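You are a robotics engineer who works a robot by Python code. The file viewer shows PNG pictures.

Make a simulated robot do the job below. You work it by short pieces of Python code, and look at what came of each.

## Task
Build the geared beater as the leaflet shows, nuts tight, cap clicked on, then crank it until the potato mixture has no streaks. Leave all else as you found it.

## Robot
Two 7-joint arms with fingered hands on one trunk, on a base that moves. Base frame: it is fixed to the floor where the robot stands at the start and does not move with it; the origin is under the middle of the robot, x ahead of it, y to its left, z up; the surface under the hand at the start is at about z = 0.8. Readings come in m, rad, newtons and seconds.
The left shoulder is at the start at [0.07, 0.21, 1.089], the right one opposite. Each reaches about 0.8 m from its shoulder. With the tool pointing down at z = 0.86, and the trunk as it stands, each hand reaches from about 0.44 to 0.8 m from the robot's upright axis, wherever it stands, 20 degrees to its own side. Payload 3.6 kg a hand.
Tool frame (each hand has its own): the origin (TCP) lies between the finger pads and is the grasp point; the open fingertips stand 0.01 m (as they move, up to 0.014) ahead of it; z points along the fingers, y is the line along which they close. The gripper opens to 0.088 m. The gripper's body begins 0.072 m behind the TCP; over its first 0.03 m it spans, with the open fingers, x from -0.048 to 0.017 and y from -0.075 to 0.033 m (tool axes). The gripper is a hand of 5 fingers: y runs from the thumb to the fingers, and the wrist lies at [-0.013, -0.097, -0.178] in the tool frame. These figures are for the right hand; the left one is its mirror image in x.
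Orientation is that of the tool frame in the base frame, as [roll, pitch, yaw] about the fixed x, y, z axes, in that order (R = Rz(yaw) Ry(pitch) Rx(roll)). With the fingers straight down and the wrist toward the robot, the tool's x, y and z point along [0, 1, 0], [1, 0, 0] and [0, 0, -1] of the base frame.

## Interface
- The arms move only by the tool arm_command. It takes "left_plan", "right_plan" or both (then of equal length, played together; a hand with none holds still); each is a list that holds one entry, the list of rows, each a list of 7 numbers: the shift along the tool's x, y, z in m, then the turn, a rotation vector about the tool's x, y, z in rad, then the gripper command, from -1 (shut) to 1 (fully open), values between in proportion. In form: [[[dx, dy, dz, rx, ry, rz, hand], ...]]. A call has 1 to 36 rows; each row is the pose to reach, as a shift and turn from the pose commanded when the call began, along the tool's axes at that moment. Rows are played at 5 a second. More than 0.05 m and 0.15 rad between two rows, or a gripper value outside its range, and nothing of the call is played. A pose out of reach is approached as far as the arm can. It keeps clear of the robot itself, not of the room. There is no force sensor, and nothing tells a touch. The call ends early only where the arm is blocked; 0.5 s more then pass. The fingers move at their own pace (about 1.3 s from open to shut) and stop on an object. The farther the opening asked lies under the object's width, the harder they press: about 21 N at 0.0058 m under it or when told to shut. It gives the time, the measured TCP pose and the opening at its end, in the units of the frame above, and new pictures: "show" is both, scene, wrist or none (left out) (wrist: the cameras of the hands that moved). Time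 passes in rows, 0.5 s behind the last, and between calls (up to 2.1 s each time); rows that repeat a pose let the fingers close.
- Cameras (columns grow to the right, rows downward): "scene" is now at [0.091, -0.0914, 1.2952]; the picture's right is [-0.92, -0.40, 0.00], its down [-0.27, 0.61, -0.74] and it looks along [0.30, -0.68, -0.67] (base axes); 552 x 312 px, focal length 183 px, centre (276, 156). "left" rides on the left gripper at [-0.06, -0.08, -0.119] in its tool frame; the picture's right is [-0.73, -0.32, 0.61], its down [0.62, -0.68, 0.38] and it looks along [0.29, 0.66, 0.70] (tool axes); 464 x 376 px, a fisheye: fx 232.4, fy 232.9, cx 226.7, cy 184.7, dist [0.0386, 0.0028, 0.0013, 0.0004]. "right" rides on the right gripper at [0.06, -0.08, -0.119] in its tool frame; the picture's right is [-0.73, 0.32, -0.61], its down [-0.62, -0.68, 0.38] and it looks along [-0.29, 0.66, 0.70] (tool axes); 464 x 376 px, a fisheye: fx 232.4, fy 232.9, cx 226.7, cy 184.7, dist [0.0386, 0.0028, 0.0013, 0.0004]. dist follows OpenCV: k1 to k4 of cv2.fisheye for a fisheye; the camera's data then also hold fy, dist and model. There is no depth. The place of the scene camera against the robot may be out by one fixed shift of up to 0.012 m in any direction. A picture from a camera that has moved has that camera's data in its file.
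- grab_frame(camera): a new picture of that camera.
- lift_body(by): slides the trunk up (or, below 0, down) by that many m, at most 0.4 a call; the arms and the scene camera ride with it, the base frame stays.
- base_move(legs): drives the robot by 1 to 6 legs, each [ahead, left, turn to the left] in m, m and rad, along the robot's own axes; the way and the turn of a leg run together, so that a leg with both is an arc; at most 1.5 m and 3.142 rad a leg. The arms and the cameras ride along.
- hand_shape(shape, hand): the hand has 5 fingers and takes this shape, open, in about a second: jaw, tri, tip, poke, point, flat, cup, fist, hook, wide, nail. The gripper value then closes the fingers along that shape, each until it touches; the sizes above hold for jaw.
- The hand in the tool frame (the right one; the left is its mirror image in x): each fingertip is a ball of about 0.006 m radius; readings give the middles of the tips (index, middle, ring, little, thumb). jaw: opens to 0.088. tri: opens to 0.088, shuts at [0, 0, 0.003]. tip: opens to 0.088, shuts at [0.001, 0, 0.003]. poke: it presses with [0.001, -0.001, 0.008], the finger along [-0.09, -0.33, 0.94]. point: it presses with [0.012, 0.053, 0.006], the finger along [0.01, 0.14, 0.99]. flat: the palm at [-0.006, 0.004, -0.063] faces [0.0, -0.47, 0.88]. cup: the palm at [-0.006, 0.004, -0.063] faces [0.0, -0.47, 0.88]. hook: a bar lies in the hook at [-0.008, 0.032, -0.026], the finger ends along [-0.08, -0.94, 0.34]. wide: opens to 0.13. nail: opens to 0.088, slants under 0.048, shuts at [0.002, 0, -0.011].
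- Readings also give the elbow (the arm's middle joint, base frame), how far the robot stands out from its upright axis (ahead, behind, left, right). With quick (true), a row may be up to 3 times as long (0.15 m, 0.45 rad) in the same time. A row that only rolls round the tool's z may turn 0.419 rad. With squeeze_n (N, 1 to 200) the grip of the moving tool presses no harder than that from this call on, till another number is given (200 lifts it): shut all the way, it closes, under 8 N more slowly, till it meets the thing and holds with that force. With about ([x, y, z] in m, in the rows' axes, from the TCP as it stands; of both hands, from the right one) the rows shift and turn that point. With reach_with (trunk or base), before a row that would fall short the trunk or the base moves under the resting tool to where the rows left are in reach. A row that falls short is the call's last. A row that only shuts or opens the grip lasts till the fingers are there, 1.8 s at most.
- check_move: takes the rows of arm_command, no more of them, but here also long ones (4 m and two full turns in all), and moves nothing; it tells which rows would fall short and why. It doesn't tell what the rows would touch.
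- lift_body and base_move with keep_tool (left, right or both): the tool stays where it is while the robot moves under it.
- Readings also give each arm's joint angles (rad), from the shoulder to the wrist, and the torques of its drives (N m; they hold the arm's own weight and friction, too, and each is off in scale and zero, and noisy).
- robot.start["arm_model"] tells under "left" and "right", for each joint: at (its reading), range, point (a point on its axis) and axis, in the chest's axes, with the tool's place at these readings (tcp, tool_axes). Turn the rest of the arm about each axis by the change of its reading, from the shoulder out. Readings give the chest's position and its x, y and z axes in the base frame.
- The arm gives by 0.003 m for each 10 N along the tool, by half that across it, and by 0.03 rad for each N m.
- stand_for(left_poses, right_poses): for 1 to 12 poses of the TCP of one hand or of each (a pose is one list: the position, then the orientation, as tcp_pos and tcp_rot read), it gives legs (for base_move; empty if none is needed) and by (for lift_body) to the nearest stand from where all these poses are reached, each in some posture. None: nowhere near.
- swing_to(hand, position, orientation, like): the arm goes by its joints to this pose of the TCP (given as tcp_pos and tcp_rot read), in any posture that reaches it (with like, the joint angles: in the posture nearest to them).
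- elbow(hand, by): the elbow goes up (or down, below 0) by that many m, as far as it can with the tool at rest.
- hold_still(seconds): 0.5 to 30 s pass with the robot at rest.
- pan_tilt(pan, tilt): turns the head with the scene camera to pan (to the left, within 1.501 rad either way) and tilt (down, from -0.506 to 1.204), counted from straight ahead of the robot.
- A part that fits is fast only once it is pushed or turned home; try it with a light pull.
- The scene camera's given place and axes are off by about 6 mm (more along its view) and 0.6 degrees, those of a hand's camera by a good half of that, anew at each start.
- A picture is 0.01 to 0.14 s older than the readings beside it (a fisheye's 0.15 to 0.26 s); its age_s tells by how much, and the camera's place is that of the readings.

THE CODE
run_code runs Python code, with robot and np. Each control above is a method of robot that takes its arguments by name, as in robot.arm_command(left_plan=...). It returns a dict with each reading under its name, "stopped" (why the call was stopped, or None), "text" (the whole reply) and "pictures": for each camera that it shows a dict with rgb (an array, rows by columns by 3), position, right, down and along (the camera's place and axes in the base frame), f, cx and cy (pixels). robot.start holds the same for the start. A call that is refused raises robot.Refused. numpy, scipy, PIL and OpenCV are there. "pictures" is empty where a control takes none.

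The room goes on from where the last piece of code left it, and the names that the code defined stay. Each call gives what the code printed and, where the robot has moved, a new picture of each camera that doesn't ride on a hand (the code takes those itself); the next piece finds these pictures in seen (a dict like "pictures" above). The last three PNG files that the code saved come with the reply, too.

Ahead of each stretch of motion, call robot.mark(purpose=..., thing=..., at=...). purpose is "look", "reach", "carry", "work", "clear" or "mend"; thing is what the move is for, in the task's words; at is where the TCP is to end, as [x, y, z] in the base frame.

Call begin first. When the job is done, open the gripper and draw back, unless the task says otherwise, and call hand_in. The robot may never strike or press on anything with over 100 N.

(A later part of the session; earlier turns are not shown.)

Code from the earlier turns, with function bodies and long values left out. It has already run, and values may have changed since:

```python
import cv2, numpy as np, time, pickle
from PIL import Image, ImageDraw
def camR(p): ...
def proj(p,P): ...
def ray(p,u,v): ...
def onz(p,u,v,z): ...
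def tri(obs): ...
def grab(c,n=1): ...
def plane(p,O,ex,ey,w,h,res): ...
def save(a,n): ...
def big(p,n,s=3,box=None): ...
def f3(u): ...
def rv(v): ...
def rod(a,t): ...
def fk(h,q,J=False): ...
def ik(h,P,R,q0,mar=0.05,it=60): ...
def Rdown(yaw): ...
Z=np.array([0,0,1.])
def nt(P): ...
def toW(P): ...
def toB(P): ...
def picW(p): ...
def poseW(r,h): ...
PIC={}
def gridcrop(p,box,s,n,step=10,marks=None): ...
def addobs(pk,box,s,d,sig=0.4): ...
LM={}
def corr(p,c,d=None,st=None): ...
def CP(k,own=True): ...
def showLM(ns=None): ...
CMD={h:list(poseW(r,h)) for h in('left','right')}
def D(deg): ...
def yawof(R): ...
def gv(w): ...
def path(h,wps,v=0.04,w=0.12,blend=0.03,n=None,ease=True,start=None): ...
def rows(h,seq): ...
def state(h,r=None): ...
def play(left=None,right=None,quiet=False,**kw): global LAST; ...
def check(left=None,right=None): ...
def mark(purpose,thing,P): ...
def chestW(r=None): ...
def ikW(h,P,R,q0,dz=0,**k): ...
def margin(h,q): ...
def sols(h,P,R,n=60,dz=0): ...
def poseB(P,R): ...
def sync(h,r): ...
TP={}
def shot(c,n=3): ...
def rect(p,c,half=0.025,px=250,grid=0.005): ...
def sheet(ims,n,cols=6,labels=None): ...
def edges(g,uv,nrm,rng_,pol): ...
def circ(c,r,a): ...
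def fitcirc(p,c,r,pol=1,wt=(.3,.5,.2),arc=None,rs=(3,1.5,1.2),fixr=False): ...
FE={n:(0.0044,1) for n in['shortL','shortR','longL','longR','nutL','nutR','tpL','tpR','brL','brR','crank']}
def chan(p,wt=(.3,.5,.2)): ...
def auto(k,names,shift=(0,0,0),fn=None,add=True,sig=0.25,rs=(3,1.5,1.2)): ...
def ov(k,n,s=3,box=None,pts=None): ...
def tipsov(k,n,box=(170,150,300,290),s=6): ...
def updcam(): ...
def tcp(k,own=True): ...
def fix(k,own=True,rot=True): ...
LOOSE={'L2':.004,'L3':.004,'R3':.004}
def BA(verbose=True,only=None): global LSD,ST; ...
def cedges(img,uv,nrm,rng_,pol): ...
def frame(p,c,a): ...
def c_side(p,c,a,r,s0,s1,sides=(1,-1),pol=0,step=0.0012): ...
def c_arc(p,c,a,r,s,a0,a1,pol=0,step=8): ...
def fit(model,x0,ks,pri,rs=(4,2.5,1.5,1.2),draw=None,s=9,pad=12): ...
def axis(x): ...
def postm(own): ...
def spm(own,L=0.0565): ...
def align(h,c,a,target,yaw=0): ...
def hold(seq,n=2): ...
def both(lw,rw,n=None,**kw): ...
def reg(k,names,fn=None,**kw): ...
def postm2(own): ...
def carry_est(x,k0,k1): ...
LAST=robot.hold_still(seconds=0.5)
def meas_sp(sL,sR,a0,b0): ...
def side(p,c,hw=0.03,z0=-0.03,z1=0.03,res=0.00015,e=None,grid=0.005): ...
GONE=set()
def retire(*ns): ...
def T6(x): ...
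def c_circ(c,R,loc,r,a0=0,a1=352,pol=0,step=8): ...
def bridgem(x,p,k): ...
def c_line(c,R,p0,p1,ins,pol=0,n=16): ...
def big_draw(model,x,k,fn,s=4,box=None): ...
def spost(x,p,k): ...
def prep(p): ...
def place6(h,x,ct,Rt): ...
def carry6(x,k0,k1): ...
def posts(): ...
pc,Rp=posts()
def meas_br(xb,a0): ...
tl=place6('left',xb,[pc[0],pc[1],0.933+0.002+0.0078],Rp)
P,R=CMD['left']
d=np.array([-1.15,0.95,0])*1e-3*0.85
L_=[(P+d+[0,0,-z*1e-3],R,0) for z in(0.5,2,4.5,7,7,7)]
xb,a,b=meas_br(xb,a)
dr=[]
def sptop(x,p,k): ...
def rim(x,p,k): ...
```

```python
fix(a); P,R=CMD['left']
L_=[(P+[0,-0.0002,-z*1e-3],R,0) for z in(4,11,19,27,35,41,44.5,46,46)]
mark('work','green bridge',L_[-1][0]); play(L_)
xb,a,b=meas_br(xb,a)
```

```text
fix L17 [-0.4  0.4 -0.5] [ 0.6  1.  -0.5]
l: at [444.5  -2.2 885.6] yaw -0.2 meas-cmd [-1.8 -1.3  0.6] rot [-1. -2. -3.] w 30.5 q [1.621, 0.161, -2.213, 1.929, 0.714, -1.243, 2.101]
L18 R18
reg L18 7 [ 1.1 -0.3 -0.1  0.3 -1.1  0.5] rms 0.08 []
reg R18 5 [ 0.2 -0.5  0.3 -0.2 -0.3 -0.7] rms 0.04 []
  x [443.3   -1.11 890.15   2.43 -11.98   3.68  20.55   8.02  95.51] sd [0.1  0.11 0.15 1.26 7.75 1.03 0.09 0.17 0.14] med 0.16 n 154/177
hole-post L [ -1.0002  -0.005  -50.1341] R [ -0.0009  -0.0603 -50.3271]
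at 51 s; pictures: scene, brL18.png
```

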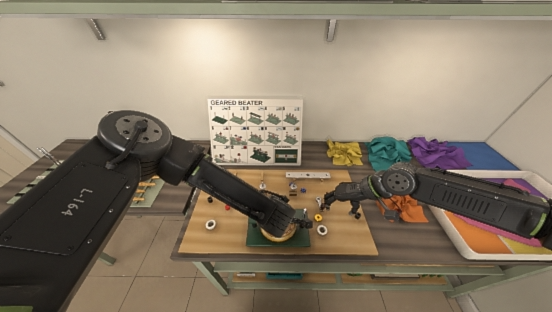

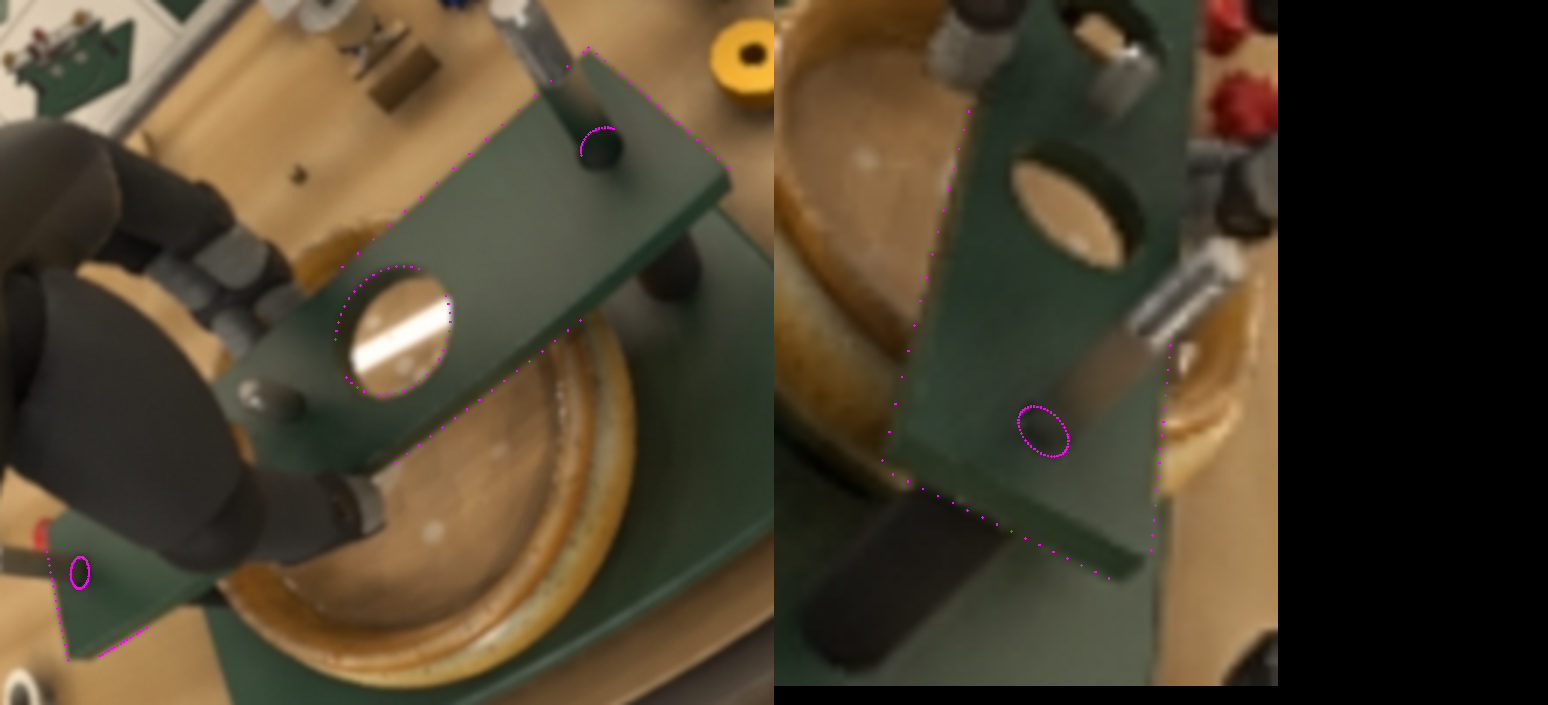

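```python
ims=[side(CP('R14'),LM['bushL'],0.03,-0.03,0.02,0.00018),side(CP('R18'),LM['bushR'],0.03,-0.04,0.03,0.00018),side(CP('R10'),LM['bushL'],0.03,-0.03,0.02,0.00018),side(CP('R3'),LM['nutR'],0.03,-0.04,0.03,0.00018),side(CP('R4'),LM['nutR'],0.03,-0.04,0.03,0.00018),
side(CP('L4'),LM['gear'],0.03,-0.07,0.01,0.00018),side(CP('R12'),LM['gear'],0.03,-0.07,0.01,0.00018),side(CP('R4'),LM['pin2'],0.03,-0.03,0.02,0.00018),side(CP('R4'),LM['crank'],0.06,-0.03,0.04,0.00036),side(CP('R12'),LM['cap'],0.03,-0.03,0.02,0.00018)]
sheet(ims,'m2.png',5)
gridcrop(PIC['R15'],(185,30,225,65),20,'m3.png')
```

```text
at 51 s; pictures: m2.png, m3.png
```

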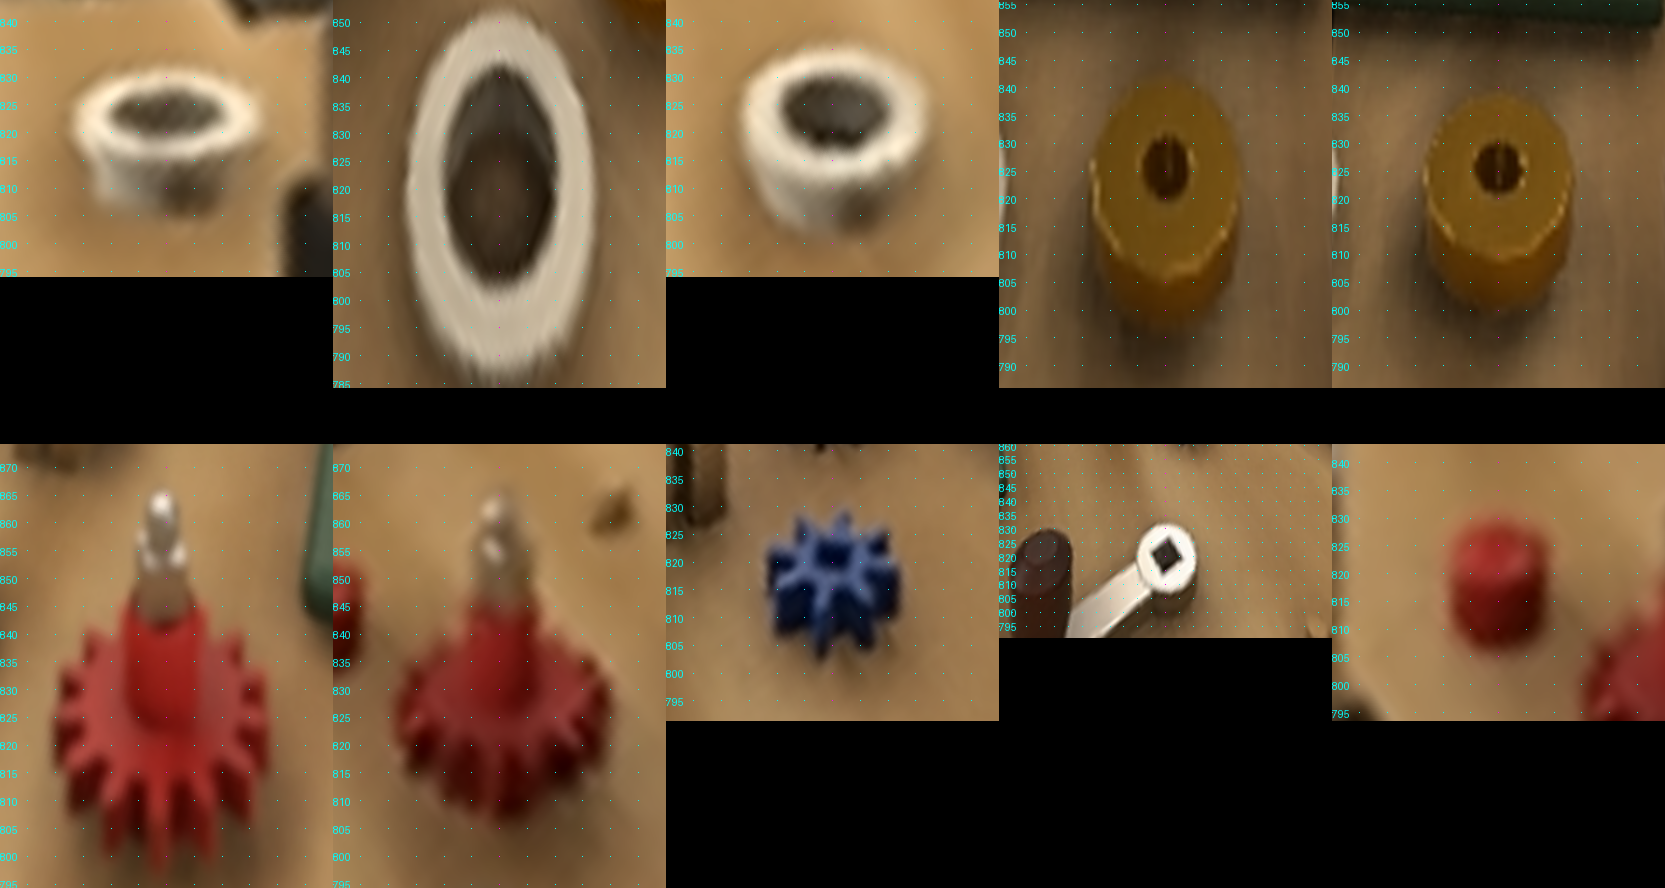

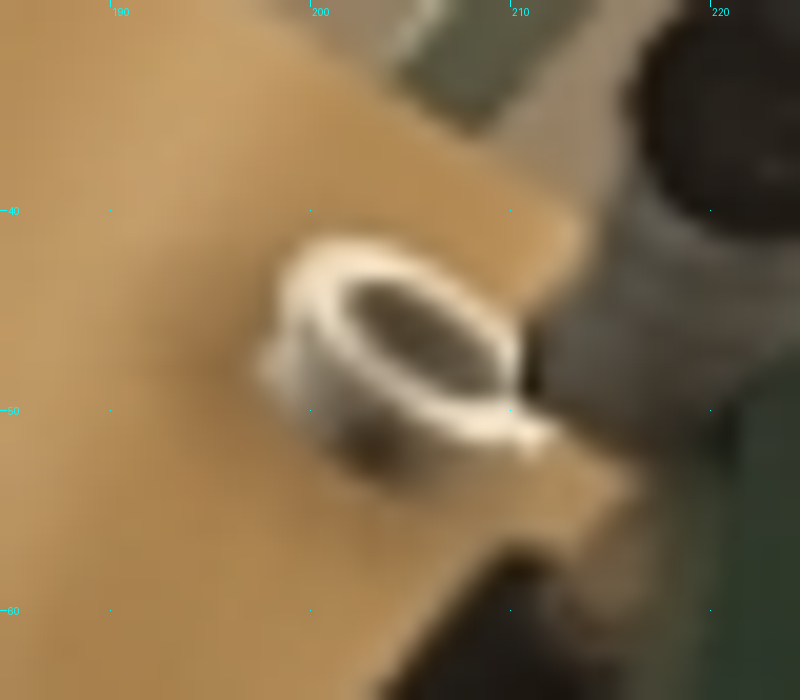

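```python
def intool(k,X): P,R=tcp(k); return np.round(R.T@(X-P)*1e3,1)
for nm,pa,pb in[('PIP',(1200,190),(765,470)),('DIP',(1218,268),(702,520)),('tip',(1222,292),(683,550))]:
    X,e=tri([(CP('L14'),f3(pa[0]),f3(pa[1])),(CP('R14'),f3(pb[0]),f3(pb[1]))]); print(nm,intool('R14',X),e)
print(TP['R14']['tips'])
def toolview(k,kh,n,res=0.0004):
    P,R=tcp(kh); p=CP(k); v=R.T@(P-p['position']); print('view dir in tool',v/np.linalg.norm(v))
    im=ov(k,None,5,None,{}); d=ImageDraw.Draw(im)
    for z in range(0,-101,-20):
        for (x,y) in[(0,0),(0,40),(0,-40)]:
            u,w=proj(p,P+R@np.array([x,y,z])*1e-3); d.ellipse([(u+.5)*5-2,(w+.5)*5-2,(u+.5)*5+2,(w+.5)*5+2],fill=(0,255,255)); d.text(((u+.5)*5+3,(w+.5)*5),f'{y},{z}',fill=(255,255,0))
    u,w=proj(p,P); im=im.crop((int(u*5-450),max(0,int(w*5-700)),int(u*5+550),int(w*5+200))); im.save(n)
toolview('R18','L18','t1.png'); toolview('R6','L6','t2.png')
```

```text
PIP [ 10.8  37.5 -32.8] [array([0.6, 0.8]), array([0.9, 0.1])]
DIP [10.5 35.4 -9.3] [array([-0.3, -0.4]), array([-0.5, -0.1])]
tip [ 7.7 33.6  1.8] [array([-0.8, -1.2]), array([-1.3, -0.2])]
[[ 0.0073  0.0324  0.003 ]
 [-0.0073  0.033   0.0025]
 [-0.0206 -0.0059 -0.0469]
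 [-0.0312 -0.0065 -0.0518]
 [-0.0007 -0.0339  0.0016]]
view dir in tool [0.7882 0.2679 0.5541]
view dir in tool [ 0.6605 -0.5826  0.4737]
at 51 s; pictures: t1.png, t2.png
```

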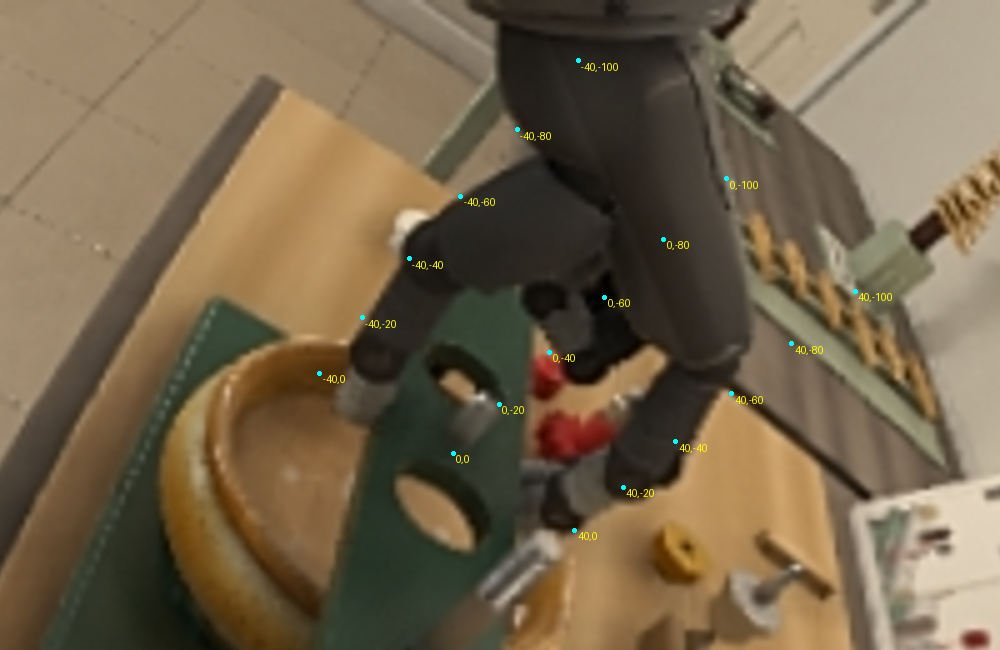

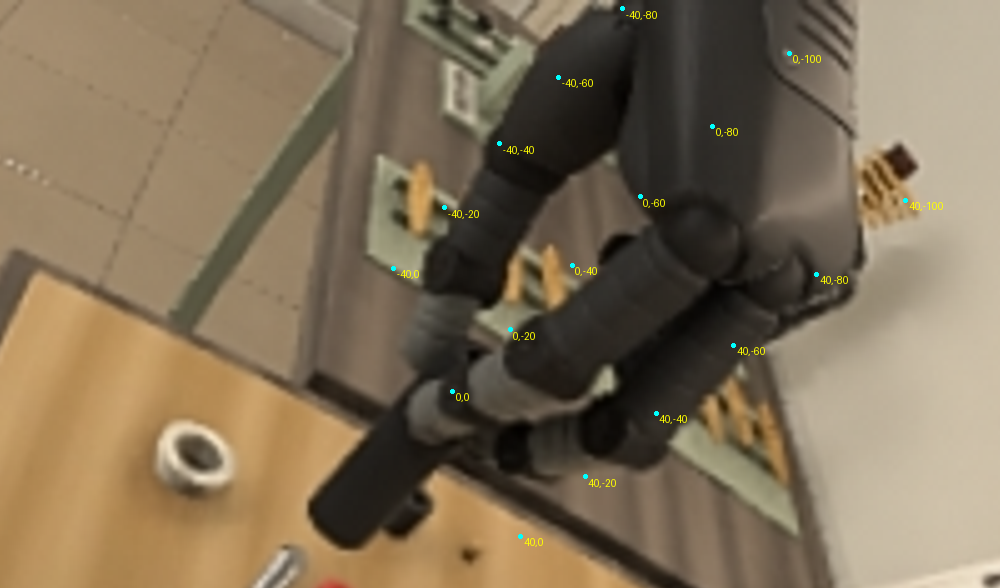

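```python
fix(a);fix(b); Pl,Rl=CMD['left']
mark('clear','green bridge',Pl+[0,0,0.06])
play(left=[(Pl,Rl,0.056)],quiet=True)
gl=np.array([*LM['bushL'][:2],0.8262]); gr=np.array([*LM['bushR'][:2],0.8262])
mark('reach','bushings',gr)
sl=path('left',[(Pl+[0,0,0.075],D(0),.056),([0.447,0.13,0.965],D(-30)),(gl+[0,0,0.07],D(-45),.05),(gl+[0,0,0.008],)],blend=0.025,v=0.035)
sl+=path('left',[(gl,)],n=2,start=sl[-1])
sr=path('right',[(gr+[0,-0.003,0.05],D(60),.048),(gr+[0,0,0.008],)],v=0.012); sr+=path('right',[(gr,)],n=2,start=sr[-1])
play(hold(sl,2),sr)
a=shot('L');b=shot('R');print(a,b);ov(a,'u1.png');ov(b,'u2.png')
```

```text
fix L18 [-0.6 -0.5  0.4] [-0.5 -0.8 -1.1]
fix R18 [-1.8  0.7  0.4] [1.9 0.1 0.3]
l: at [448.7 235.  824.7] yaw -44.6 meas-cmd [ 0.8 -0.1 -1.5] rot [-4.  3.  7.] w 49.8 q [1.388, 1.07, -2.136, 1.847, 0.946, -0.276, 0.379]
r: at [ 431.2 -152.6  828.4] yaw 60.2 meas-cmd [ 0.  -0.3  2.2] rot [0. 2. 4.] w 48.6 q [1.035, 1.011, -1.677, 1.892, 1.143, -0.504, -0.079]
L19 R19
at 57 s; pictures: scene, u1.png, u2.png
```

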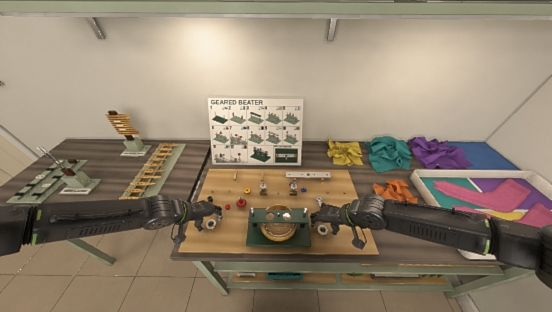

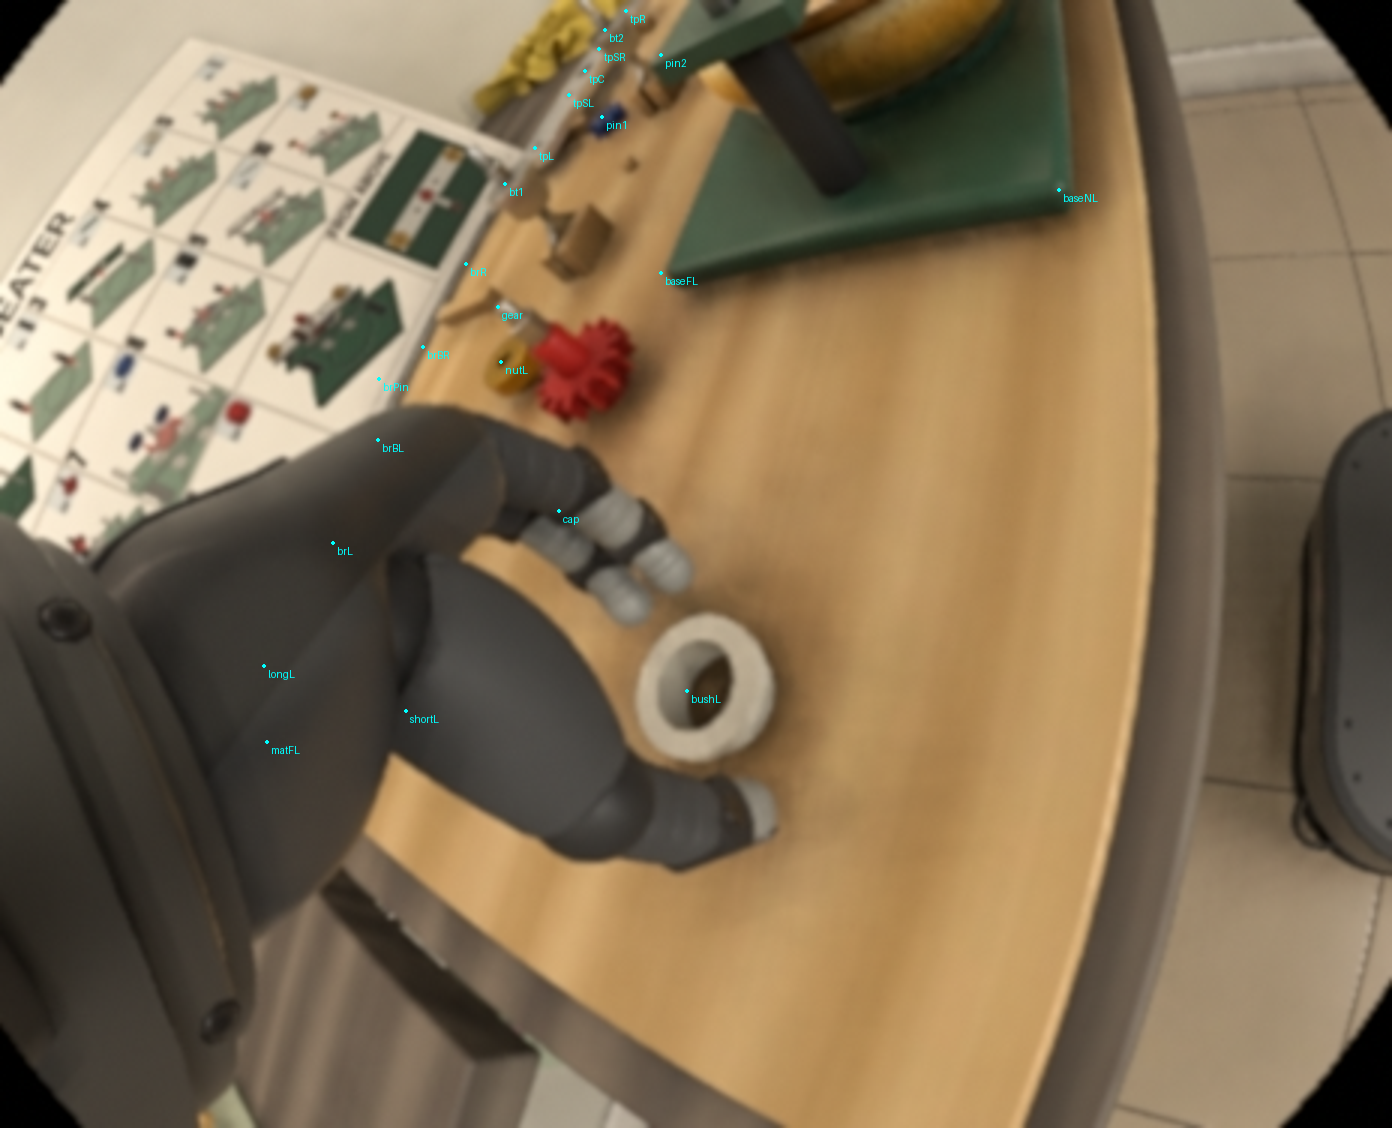

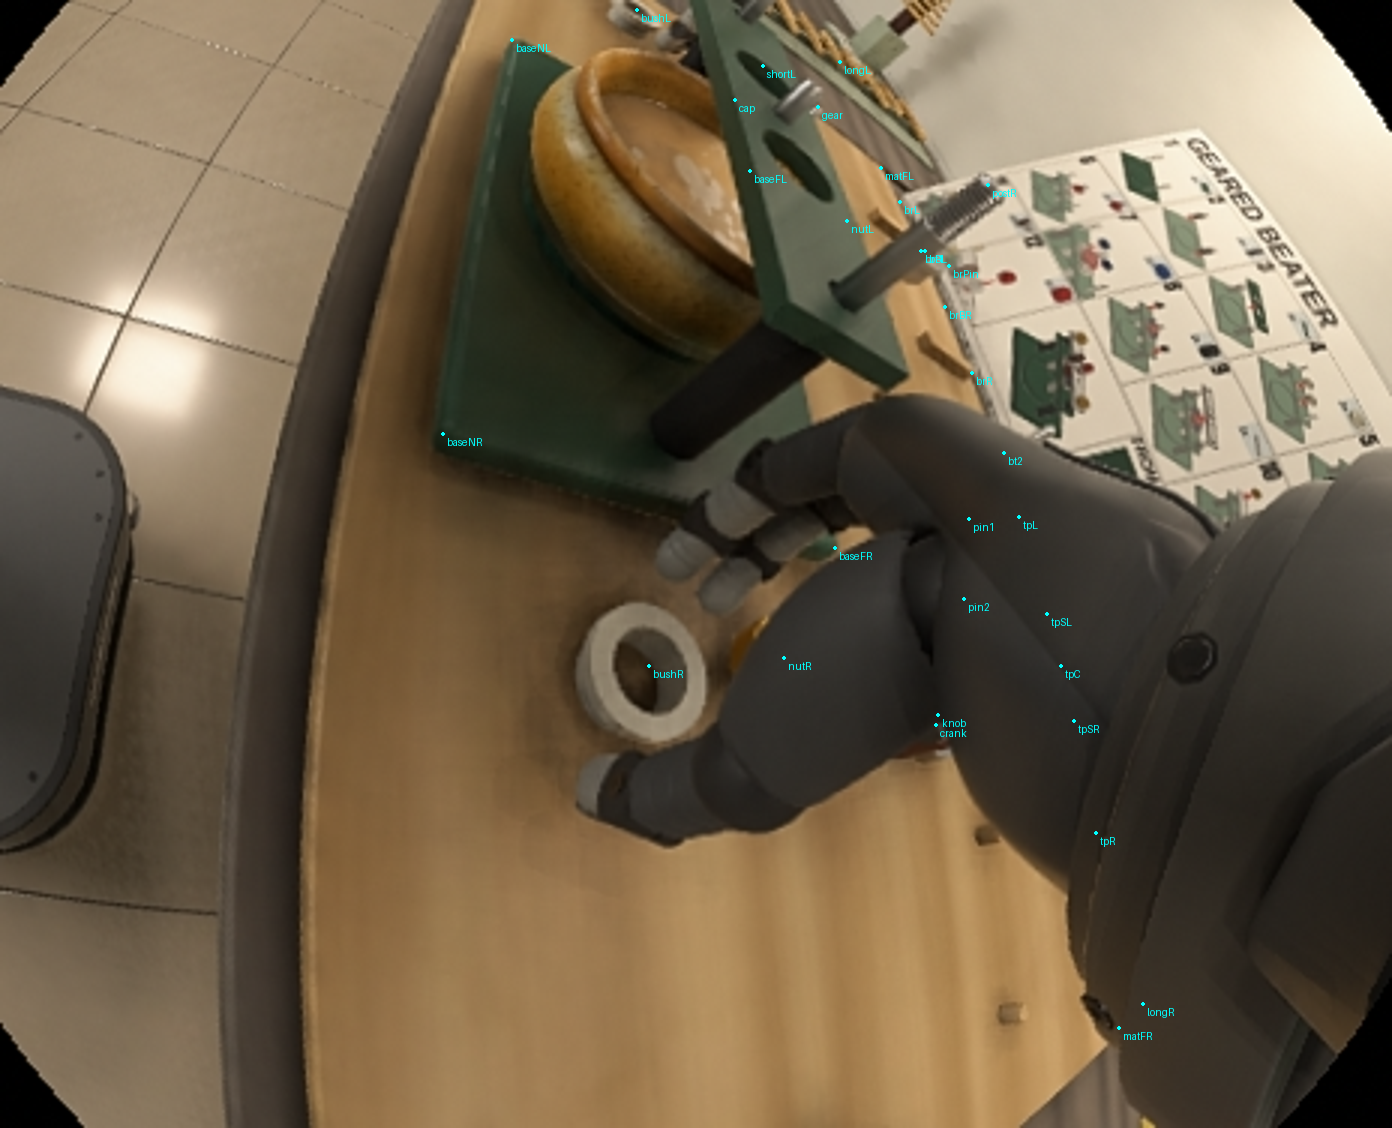

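```python
FE['bushL']=FE['bushR']=(.0104,1)
reg(a,['bushL']); reg(b,['bushR'])
def bushm(x,p,k):
    c=x[:3]*1e-3; ax=axis(x[3:5])
    return c_arc(p,c,ax,x[5]*1e-3,0,-80,80,0)+c_arc(p,c,ax,x[5]*1e-3,0,100,260,0)+c_arc(p,c,ax,x[6]*1e-3,0,100,260,-1)+c_arc(p,c,ax,x[6]*1e-3,-x[7]*1e-3,-70,70,-1)
dr=[]
bl=fit(bushm,[*LM['bushL']*1e3,0,0,10.3,16.8,4],[a,'L2','L3'],[2,2,2,1,1,1,1,2],draw=dr,rs=(2.5,1.5,1.2))
br_=fit(bushm,[*LM['bushR']*1e3,0,0,10.3,16.8,4],[b,'R14','R12'],[2,2,2,1,1,1,1,2],draw=dr,rs=(2.5,1.5,1.2))
sheet(dr,'v1.png',3)
for k,x in((a,bl),(b,br_)): print(k,tcp(k)[0]*1e3,intool(k,x[:3]*1e-3),TP[k]['tips'][[0,1,4]]*1e3)
```

```text
reg L19 1 [ 0.8  1.7  0.5  0.5 -0.5  0.5] rms 0.04 []
reg R19 1 [-0.7  0.8 -0.2  0.3  0.4  0.4] rms 0.03 []
  x [447.75 235.05 823.76  -0.15   0.01  10.57  16.41   3.94] sd [0.06 0.05 0.11 0.99 1.   0.04 0.07 0.36] med 0.11 n 214/228
  x [ 431.2  -152.22  823.97   -0.02   -0.     10.66   16.45    0.06] sd [0.12 0.09 0.22 1.   1.   0.05 0.08 0.28] med 0.10 n 239/241
L19 [447.5753 236.0213 825.6248] [-0.6  0.8  1.9] [[ -7.2  31.4   3.2]
 [  7.5  31.1   2.5]
 [ -0.5 -31.2   2.4]]
R19 [ 431.1351 -152.8008  827.8549] [0.2 0.5 3.9] [[  7.3  29.6   3.1]
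 [ -6.5  31.3   2.7]
 [  0.2 -31.3   2.5]]
at 57 s; pictures: v1.png
```

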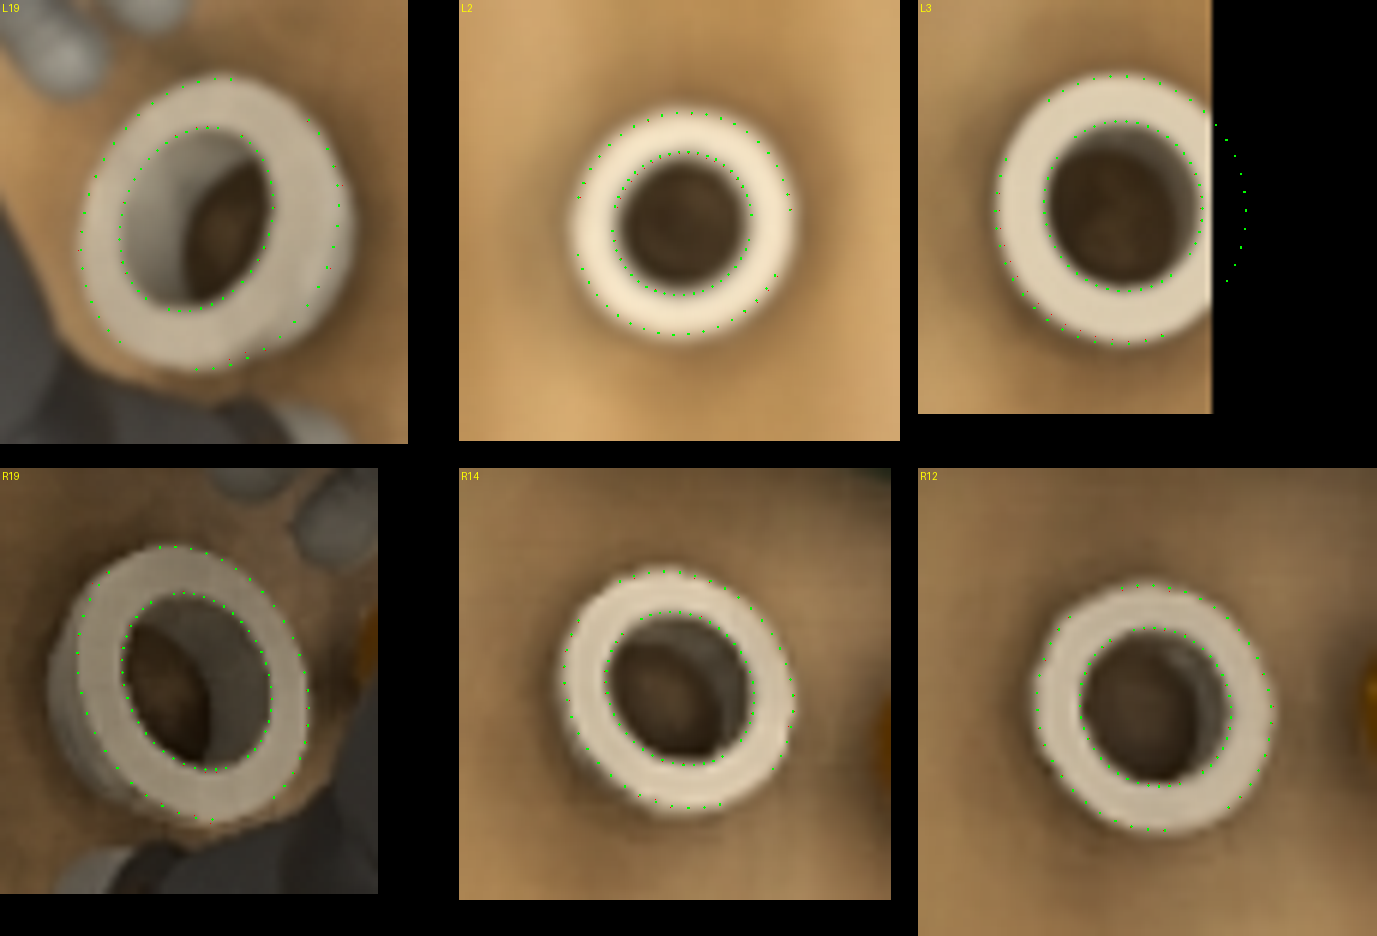

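```python
fix(a);fix(b); Pl,Rl=CMD['left'];Pr,Rr=CMD['right']
Pr=Pr+[0,0,-0.002]
play([(Pl,Rl,.046),(Pl,Rl,.044),(Pl,Rl,0)],[(Pr,Rr,.046),(Pr,Rr,.044),(Pr,Rr,0)],squeeze_n=10)
print(LAST['left_fingertips'],LAST['right_fingertips'])
a=shot('L');b=shot('R');print(a,b)
sheet([ov(a,None,6,(180,160,290,290),{}),ov(b,None,6,(160,160,270,290),{})],'w1.png')
```

```text
fix L19 [-0.3  1.  -0.6] [-3.4  1.7  7.7]
fix R19 [-0.  -0.6  1.7] [-0.   2.8  4.6]
l: at [448.5 235.  824.6] yaw -44.6 meas-cmd [ 1. -1. -1.] rot [-1.  1. -1.] w 26.6 q [1.388, 1.07, -2.136, 1.845, 0.946, -0.276, 0.379]
r: at [ 430.8 -152.3  826.9] yaw 60.2 meas-cmd [-0.3  0.5  1. ] rot [ 0. -1. -1.] w 25.2 q [1.031, 1.009, -1.677, 1.885, 1.141, -0.499, -0.082]
[[-0.0084, 0.0175, 0.0032], [0.0079, 0.0186, 0.003], [0.0198, -0.0055, -0.0526], [0.0297, -0.0059, -0.0571], [0.0001, -0.02, 0.0023]] [[0.0084, 0.018, 0.0042], [-0.0067, 0.0182, 0.0031], [-0.0202, -0.0054, -0.0522], [-0.0299, -0.0068, -0.0563], [0.0, -0.0211, 0.0025]]
L20 R20
at 60 s; pictures: scene, w1.png
```

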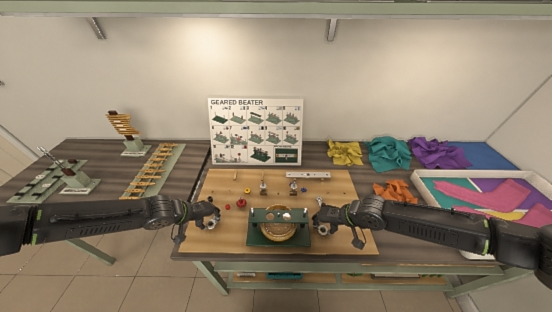

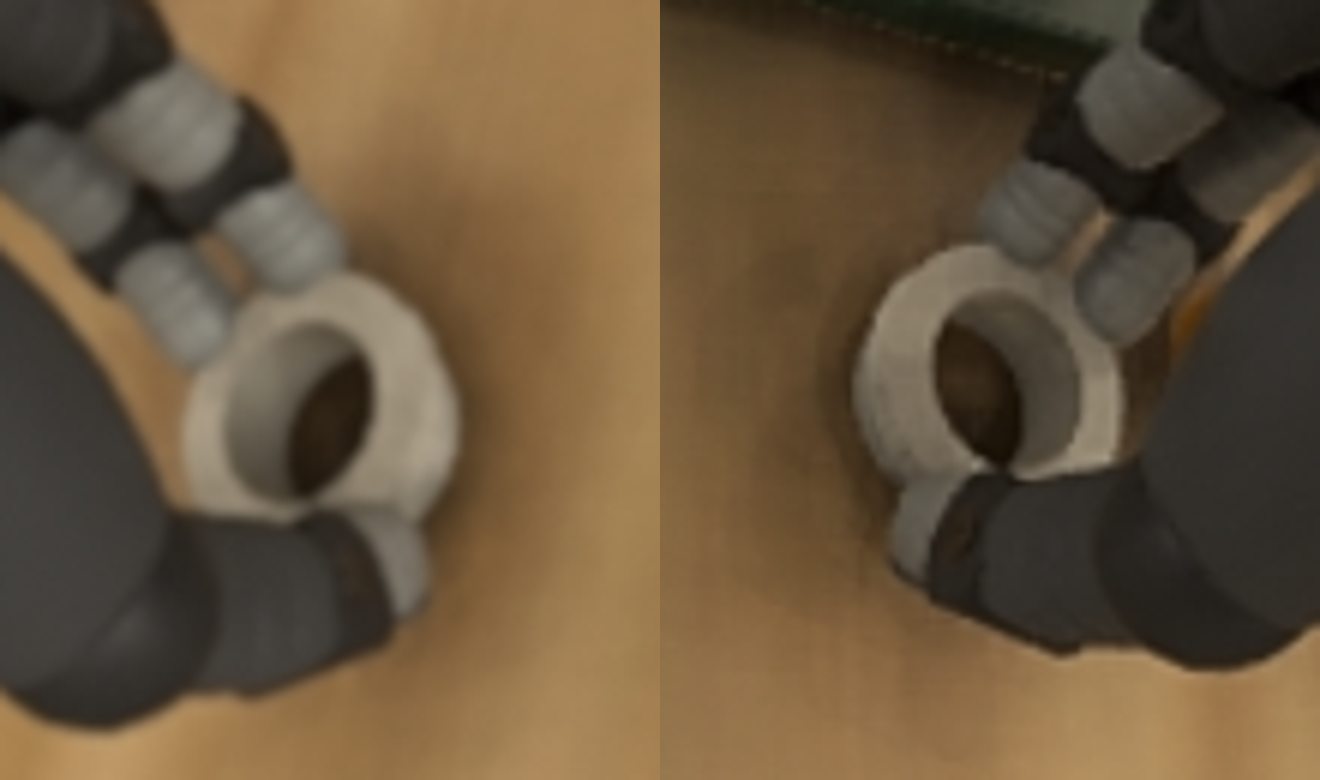

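```python
retire('bushL','bushR')
pc,Rp=posts(); hR=np.array([pc[0],pc[1]-0.0274,0.890]); hL=np.array([pc[0],pc[1]+0.0274,0.890])
Pl,Rl=CMD['left'];Pr,Rr=CMD['right']
mark('carry','bushing (right)',hR+[0,0,0.025])
sr=path('right',[(Pr+[0,0,0.012],)],v=0.008,ease=False); sr+=path('right',[(Pr+[0,-0.003,0.135],D(52)),([hR[0],hR[1]-0.004,0.962],D(32)),(hR+[0,0,0.026],D(30))],v=0.028,blend=0.02,start=sr[-1])
sl=path('left',[(Pl+[0,0,0.012],)],v=0.008,ease=False); sl+=path('left',[([0.448,0.2,0.965],D(-62)),([0.45,0.10,0.967],D(-75))],v=0.025,start=sl[-1])
play(sl,hold(sr,2))
a=shot('L');b=shot('R');print(a,b)
def LMs(): return {k:v for k,v in LM.items() if k not in GONE}
ov(a,'x1.png',pts=LMs());ov(b,'x2.png',pts=LMs())
```

```text
l: at [450.1  97.8 969.1] yaw -75.2 meas-cmd [ 0.1 -2.2  2.1] rot [ 1.  6. -4.] w 25.3 q [1.672, 0.841, -2.0, 1.965, 1.714, -0.595, -0.34]
r: at [446.4 -28.2 915.1] yaw 30.0 meas-cmd [ 2.5  0.3 -0.9] rot [ 2. -3.  1.] w 19.5 q [1.087, 0.672, -1.541, 2.098, 0.552, -1.155, 1.049]
L21 R21
at 64 s; pictures: scene, x1.png, x2.png
```

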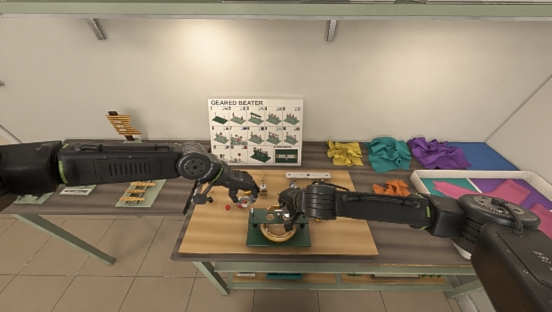

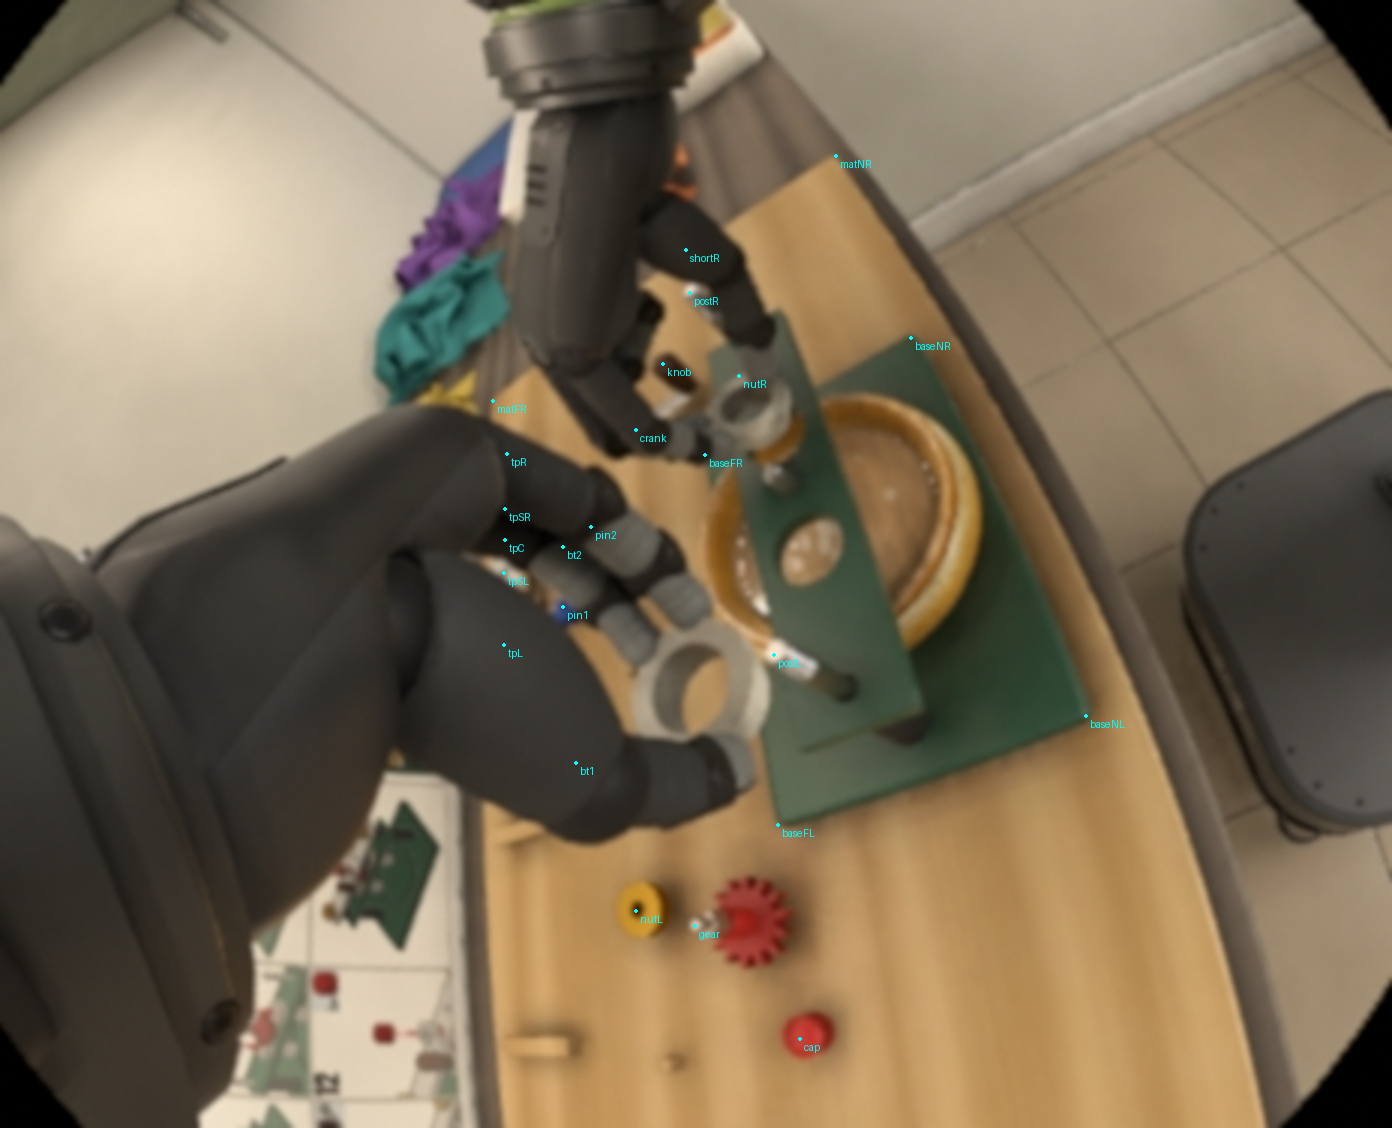

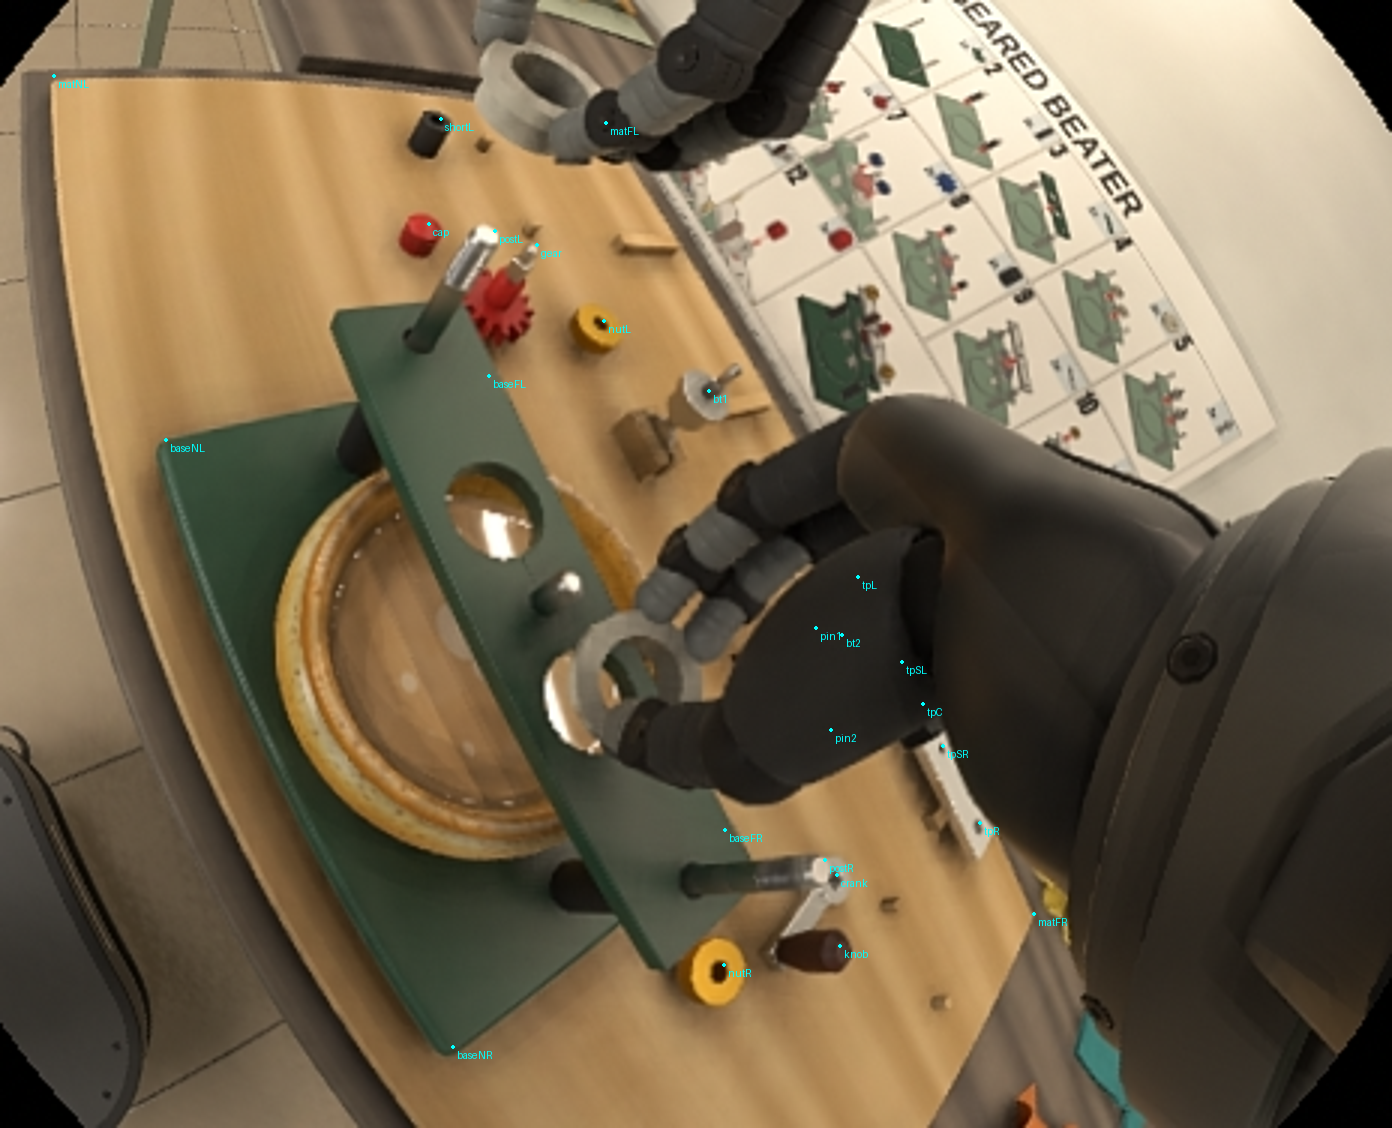

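```python
print(LAST['left_fingertips'],LAST['right_fingertips'])
LOOSE[b]=0.0015
reg(b,['nutR','nutL','tpR','tpSR','bt1','shortL'],shift=(-.002,0,0)); reg(a,['nutL'])
sheet([gridcrop(PIC[b],(165,180,255,270),9,None),gridcrop(PIC[a],(205,95,295,185),9,None),gridcrop(PIC[a],(185,185,275,275),9,None),gridcrop(PIC[b],(140,0,230,70),9,None)],'y1.png',2)
```

```text
[[-0.0072, 0.0174, 0.0023], [0.0079, 0.0183, 0.0032], [0.0212, -0.0034, -0.0555], [0.0306, -0.0041, -0.0591], [0.0001, -0.02, 0.0023]] [[0.0081, 0.0149, 0.0031], [-0.007, 0.0152, 0.0028], [-0.0214, -0.0034, -0.0544], [-0.0307, -0.0039, -0.0587], [-0.0008, -0.018, 0.0017]]
reg R21 5 [ 2.5  0.6  0.3  0.7 -0.8  1. ] rms 0.12 []
reg L21 1 [ 0.4  0.4  0.3  0.4 -0.7  0.4] rms 0.04 []
at 64 s; pictures: y1.png
```

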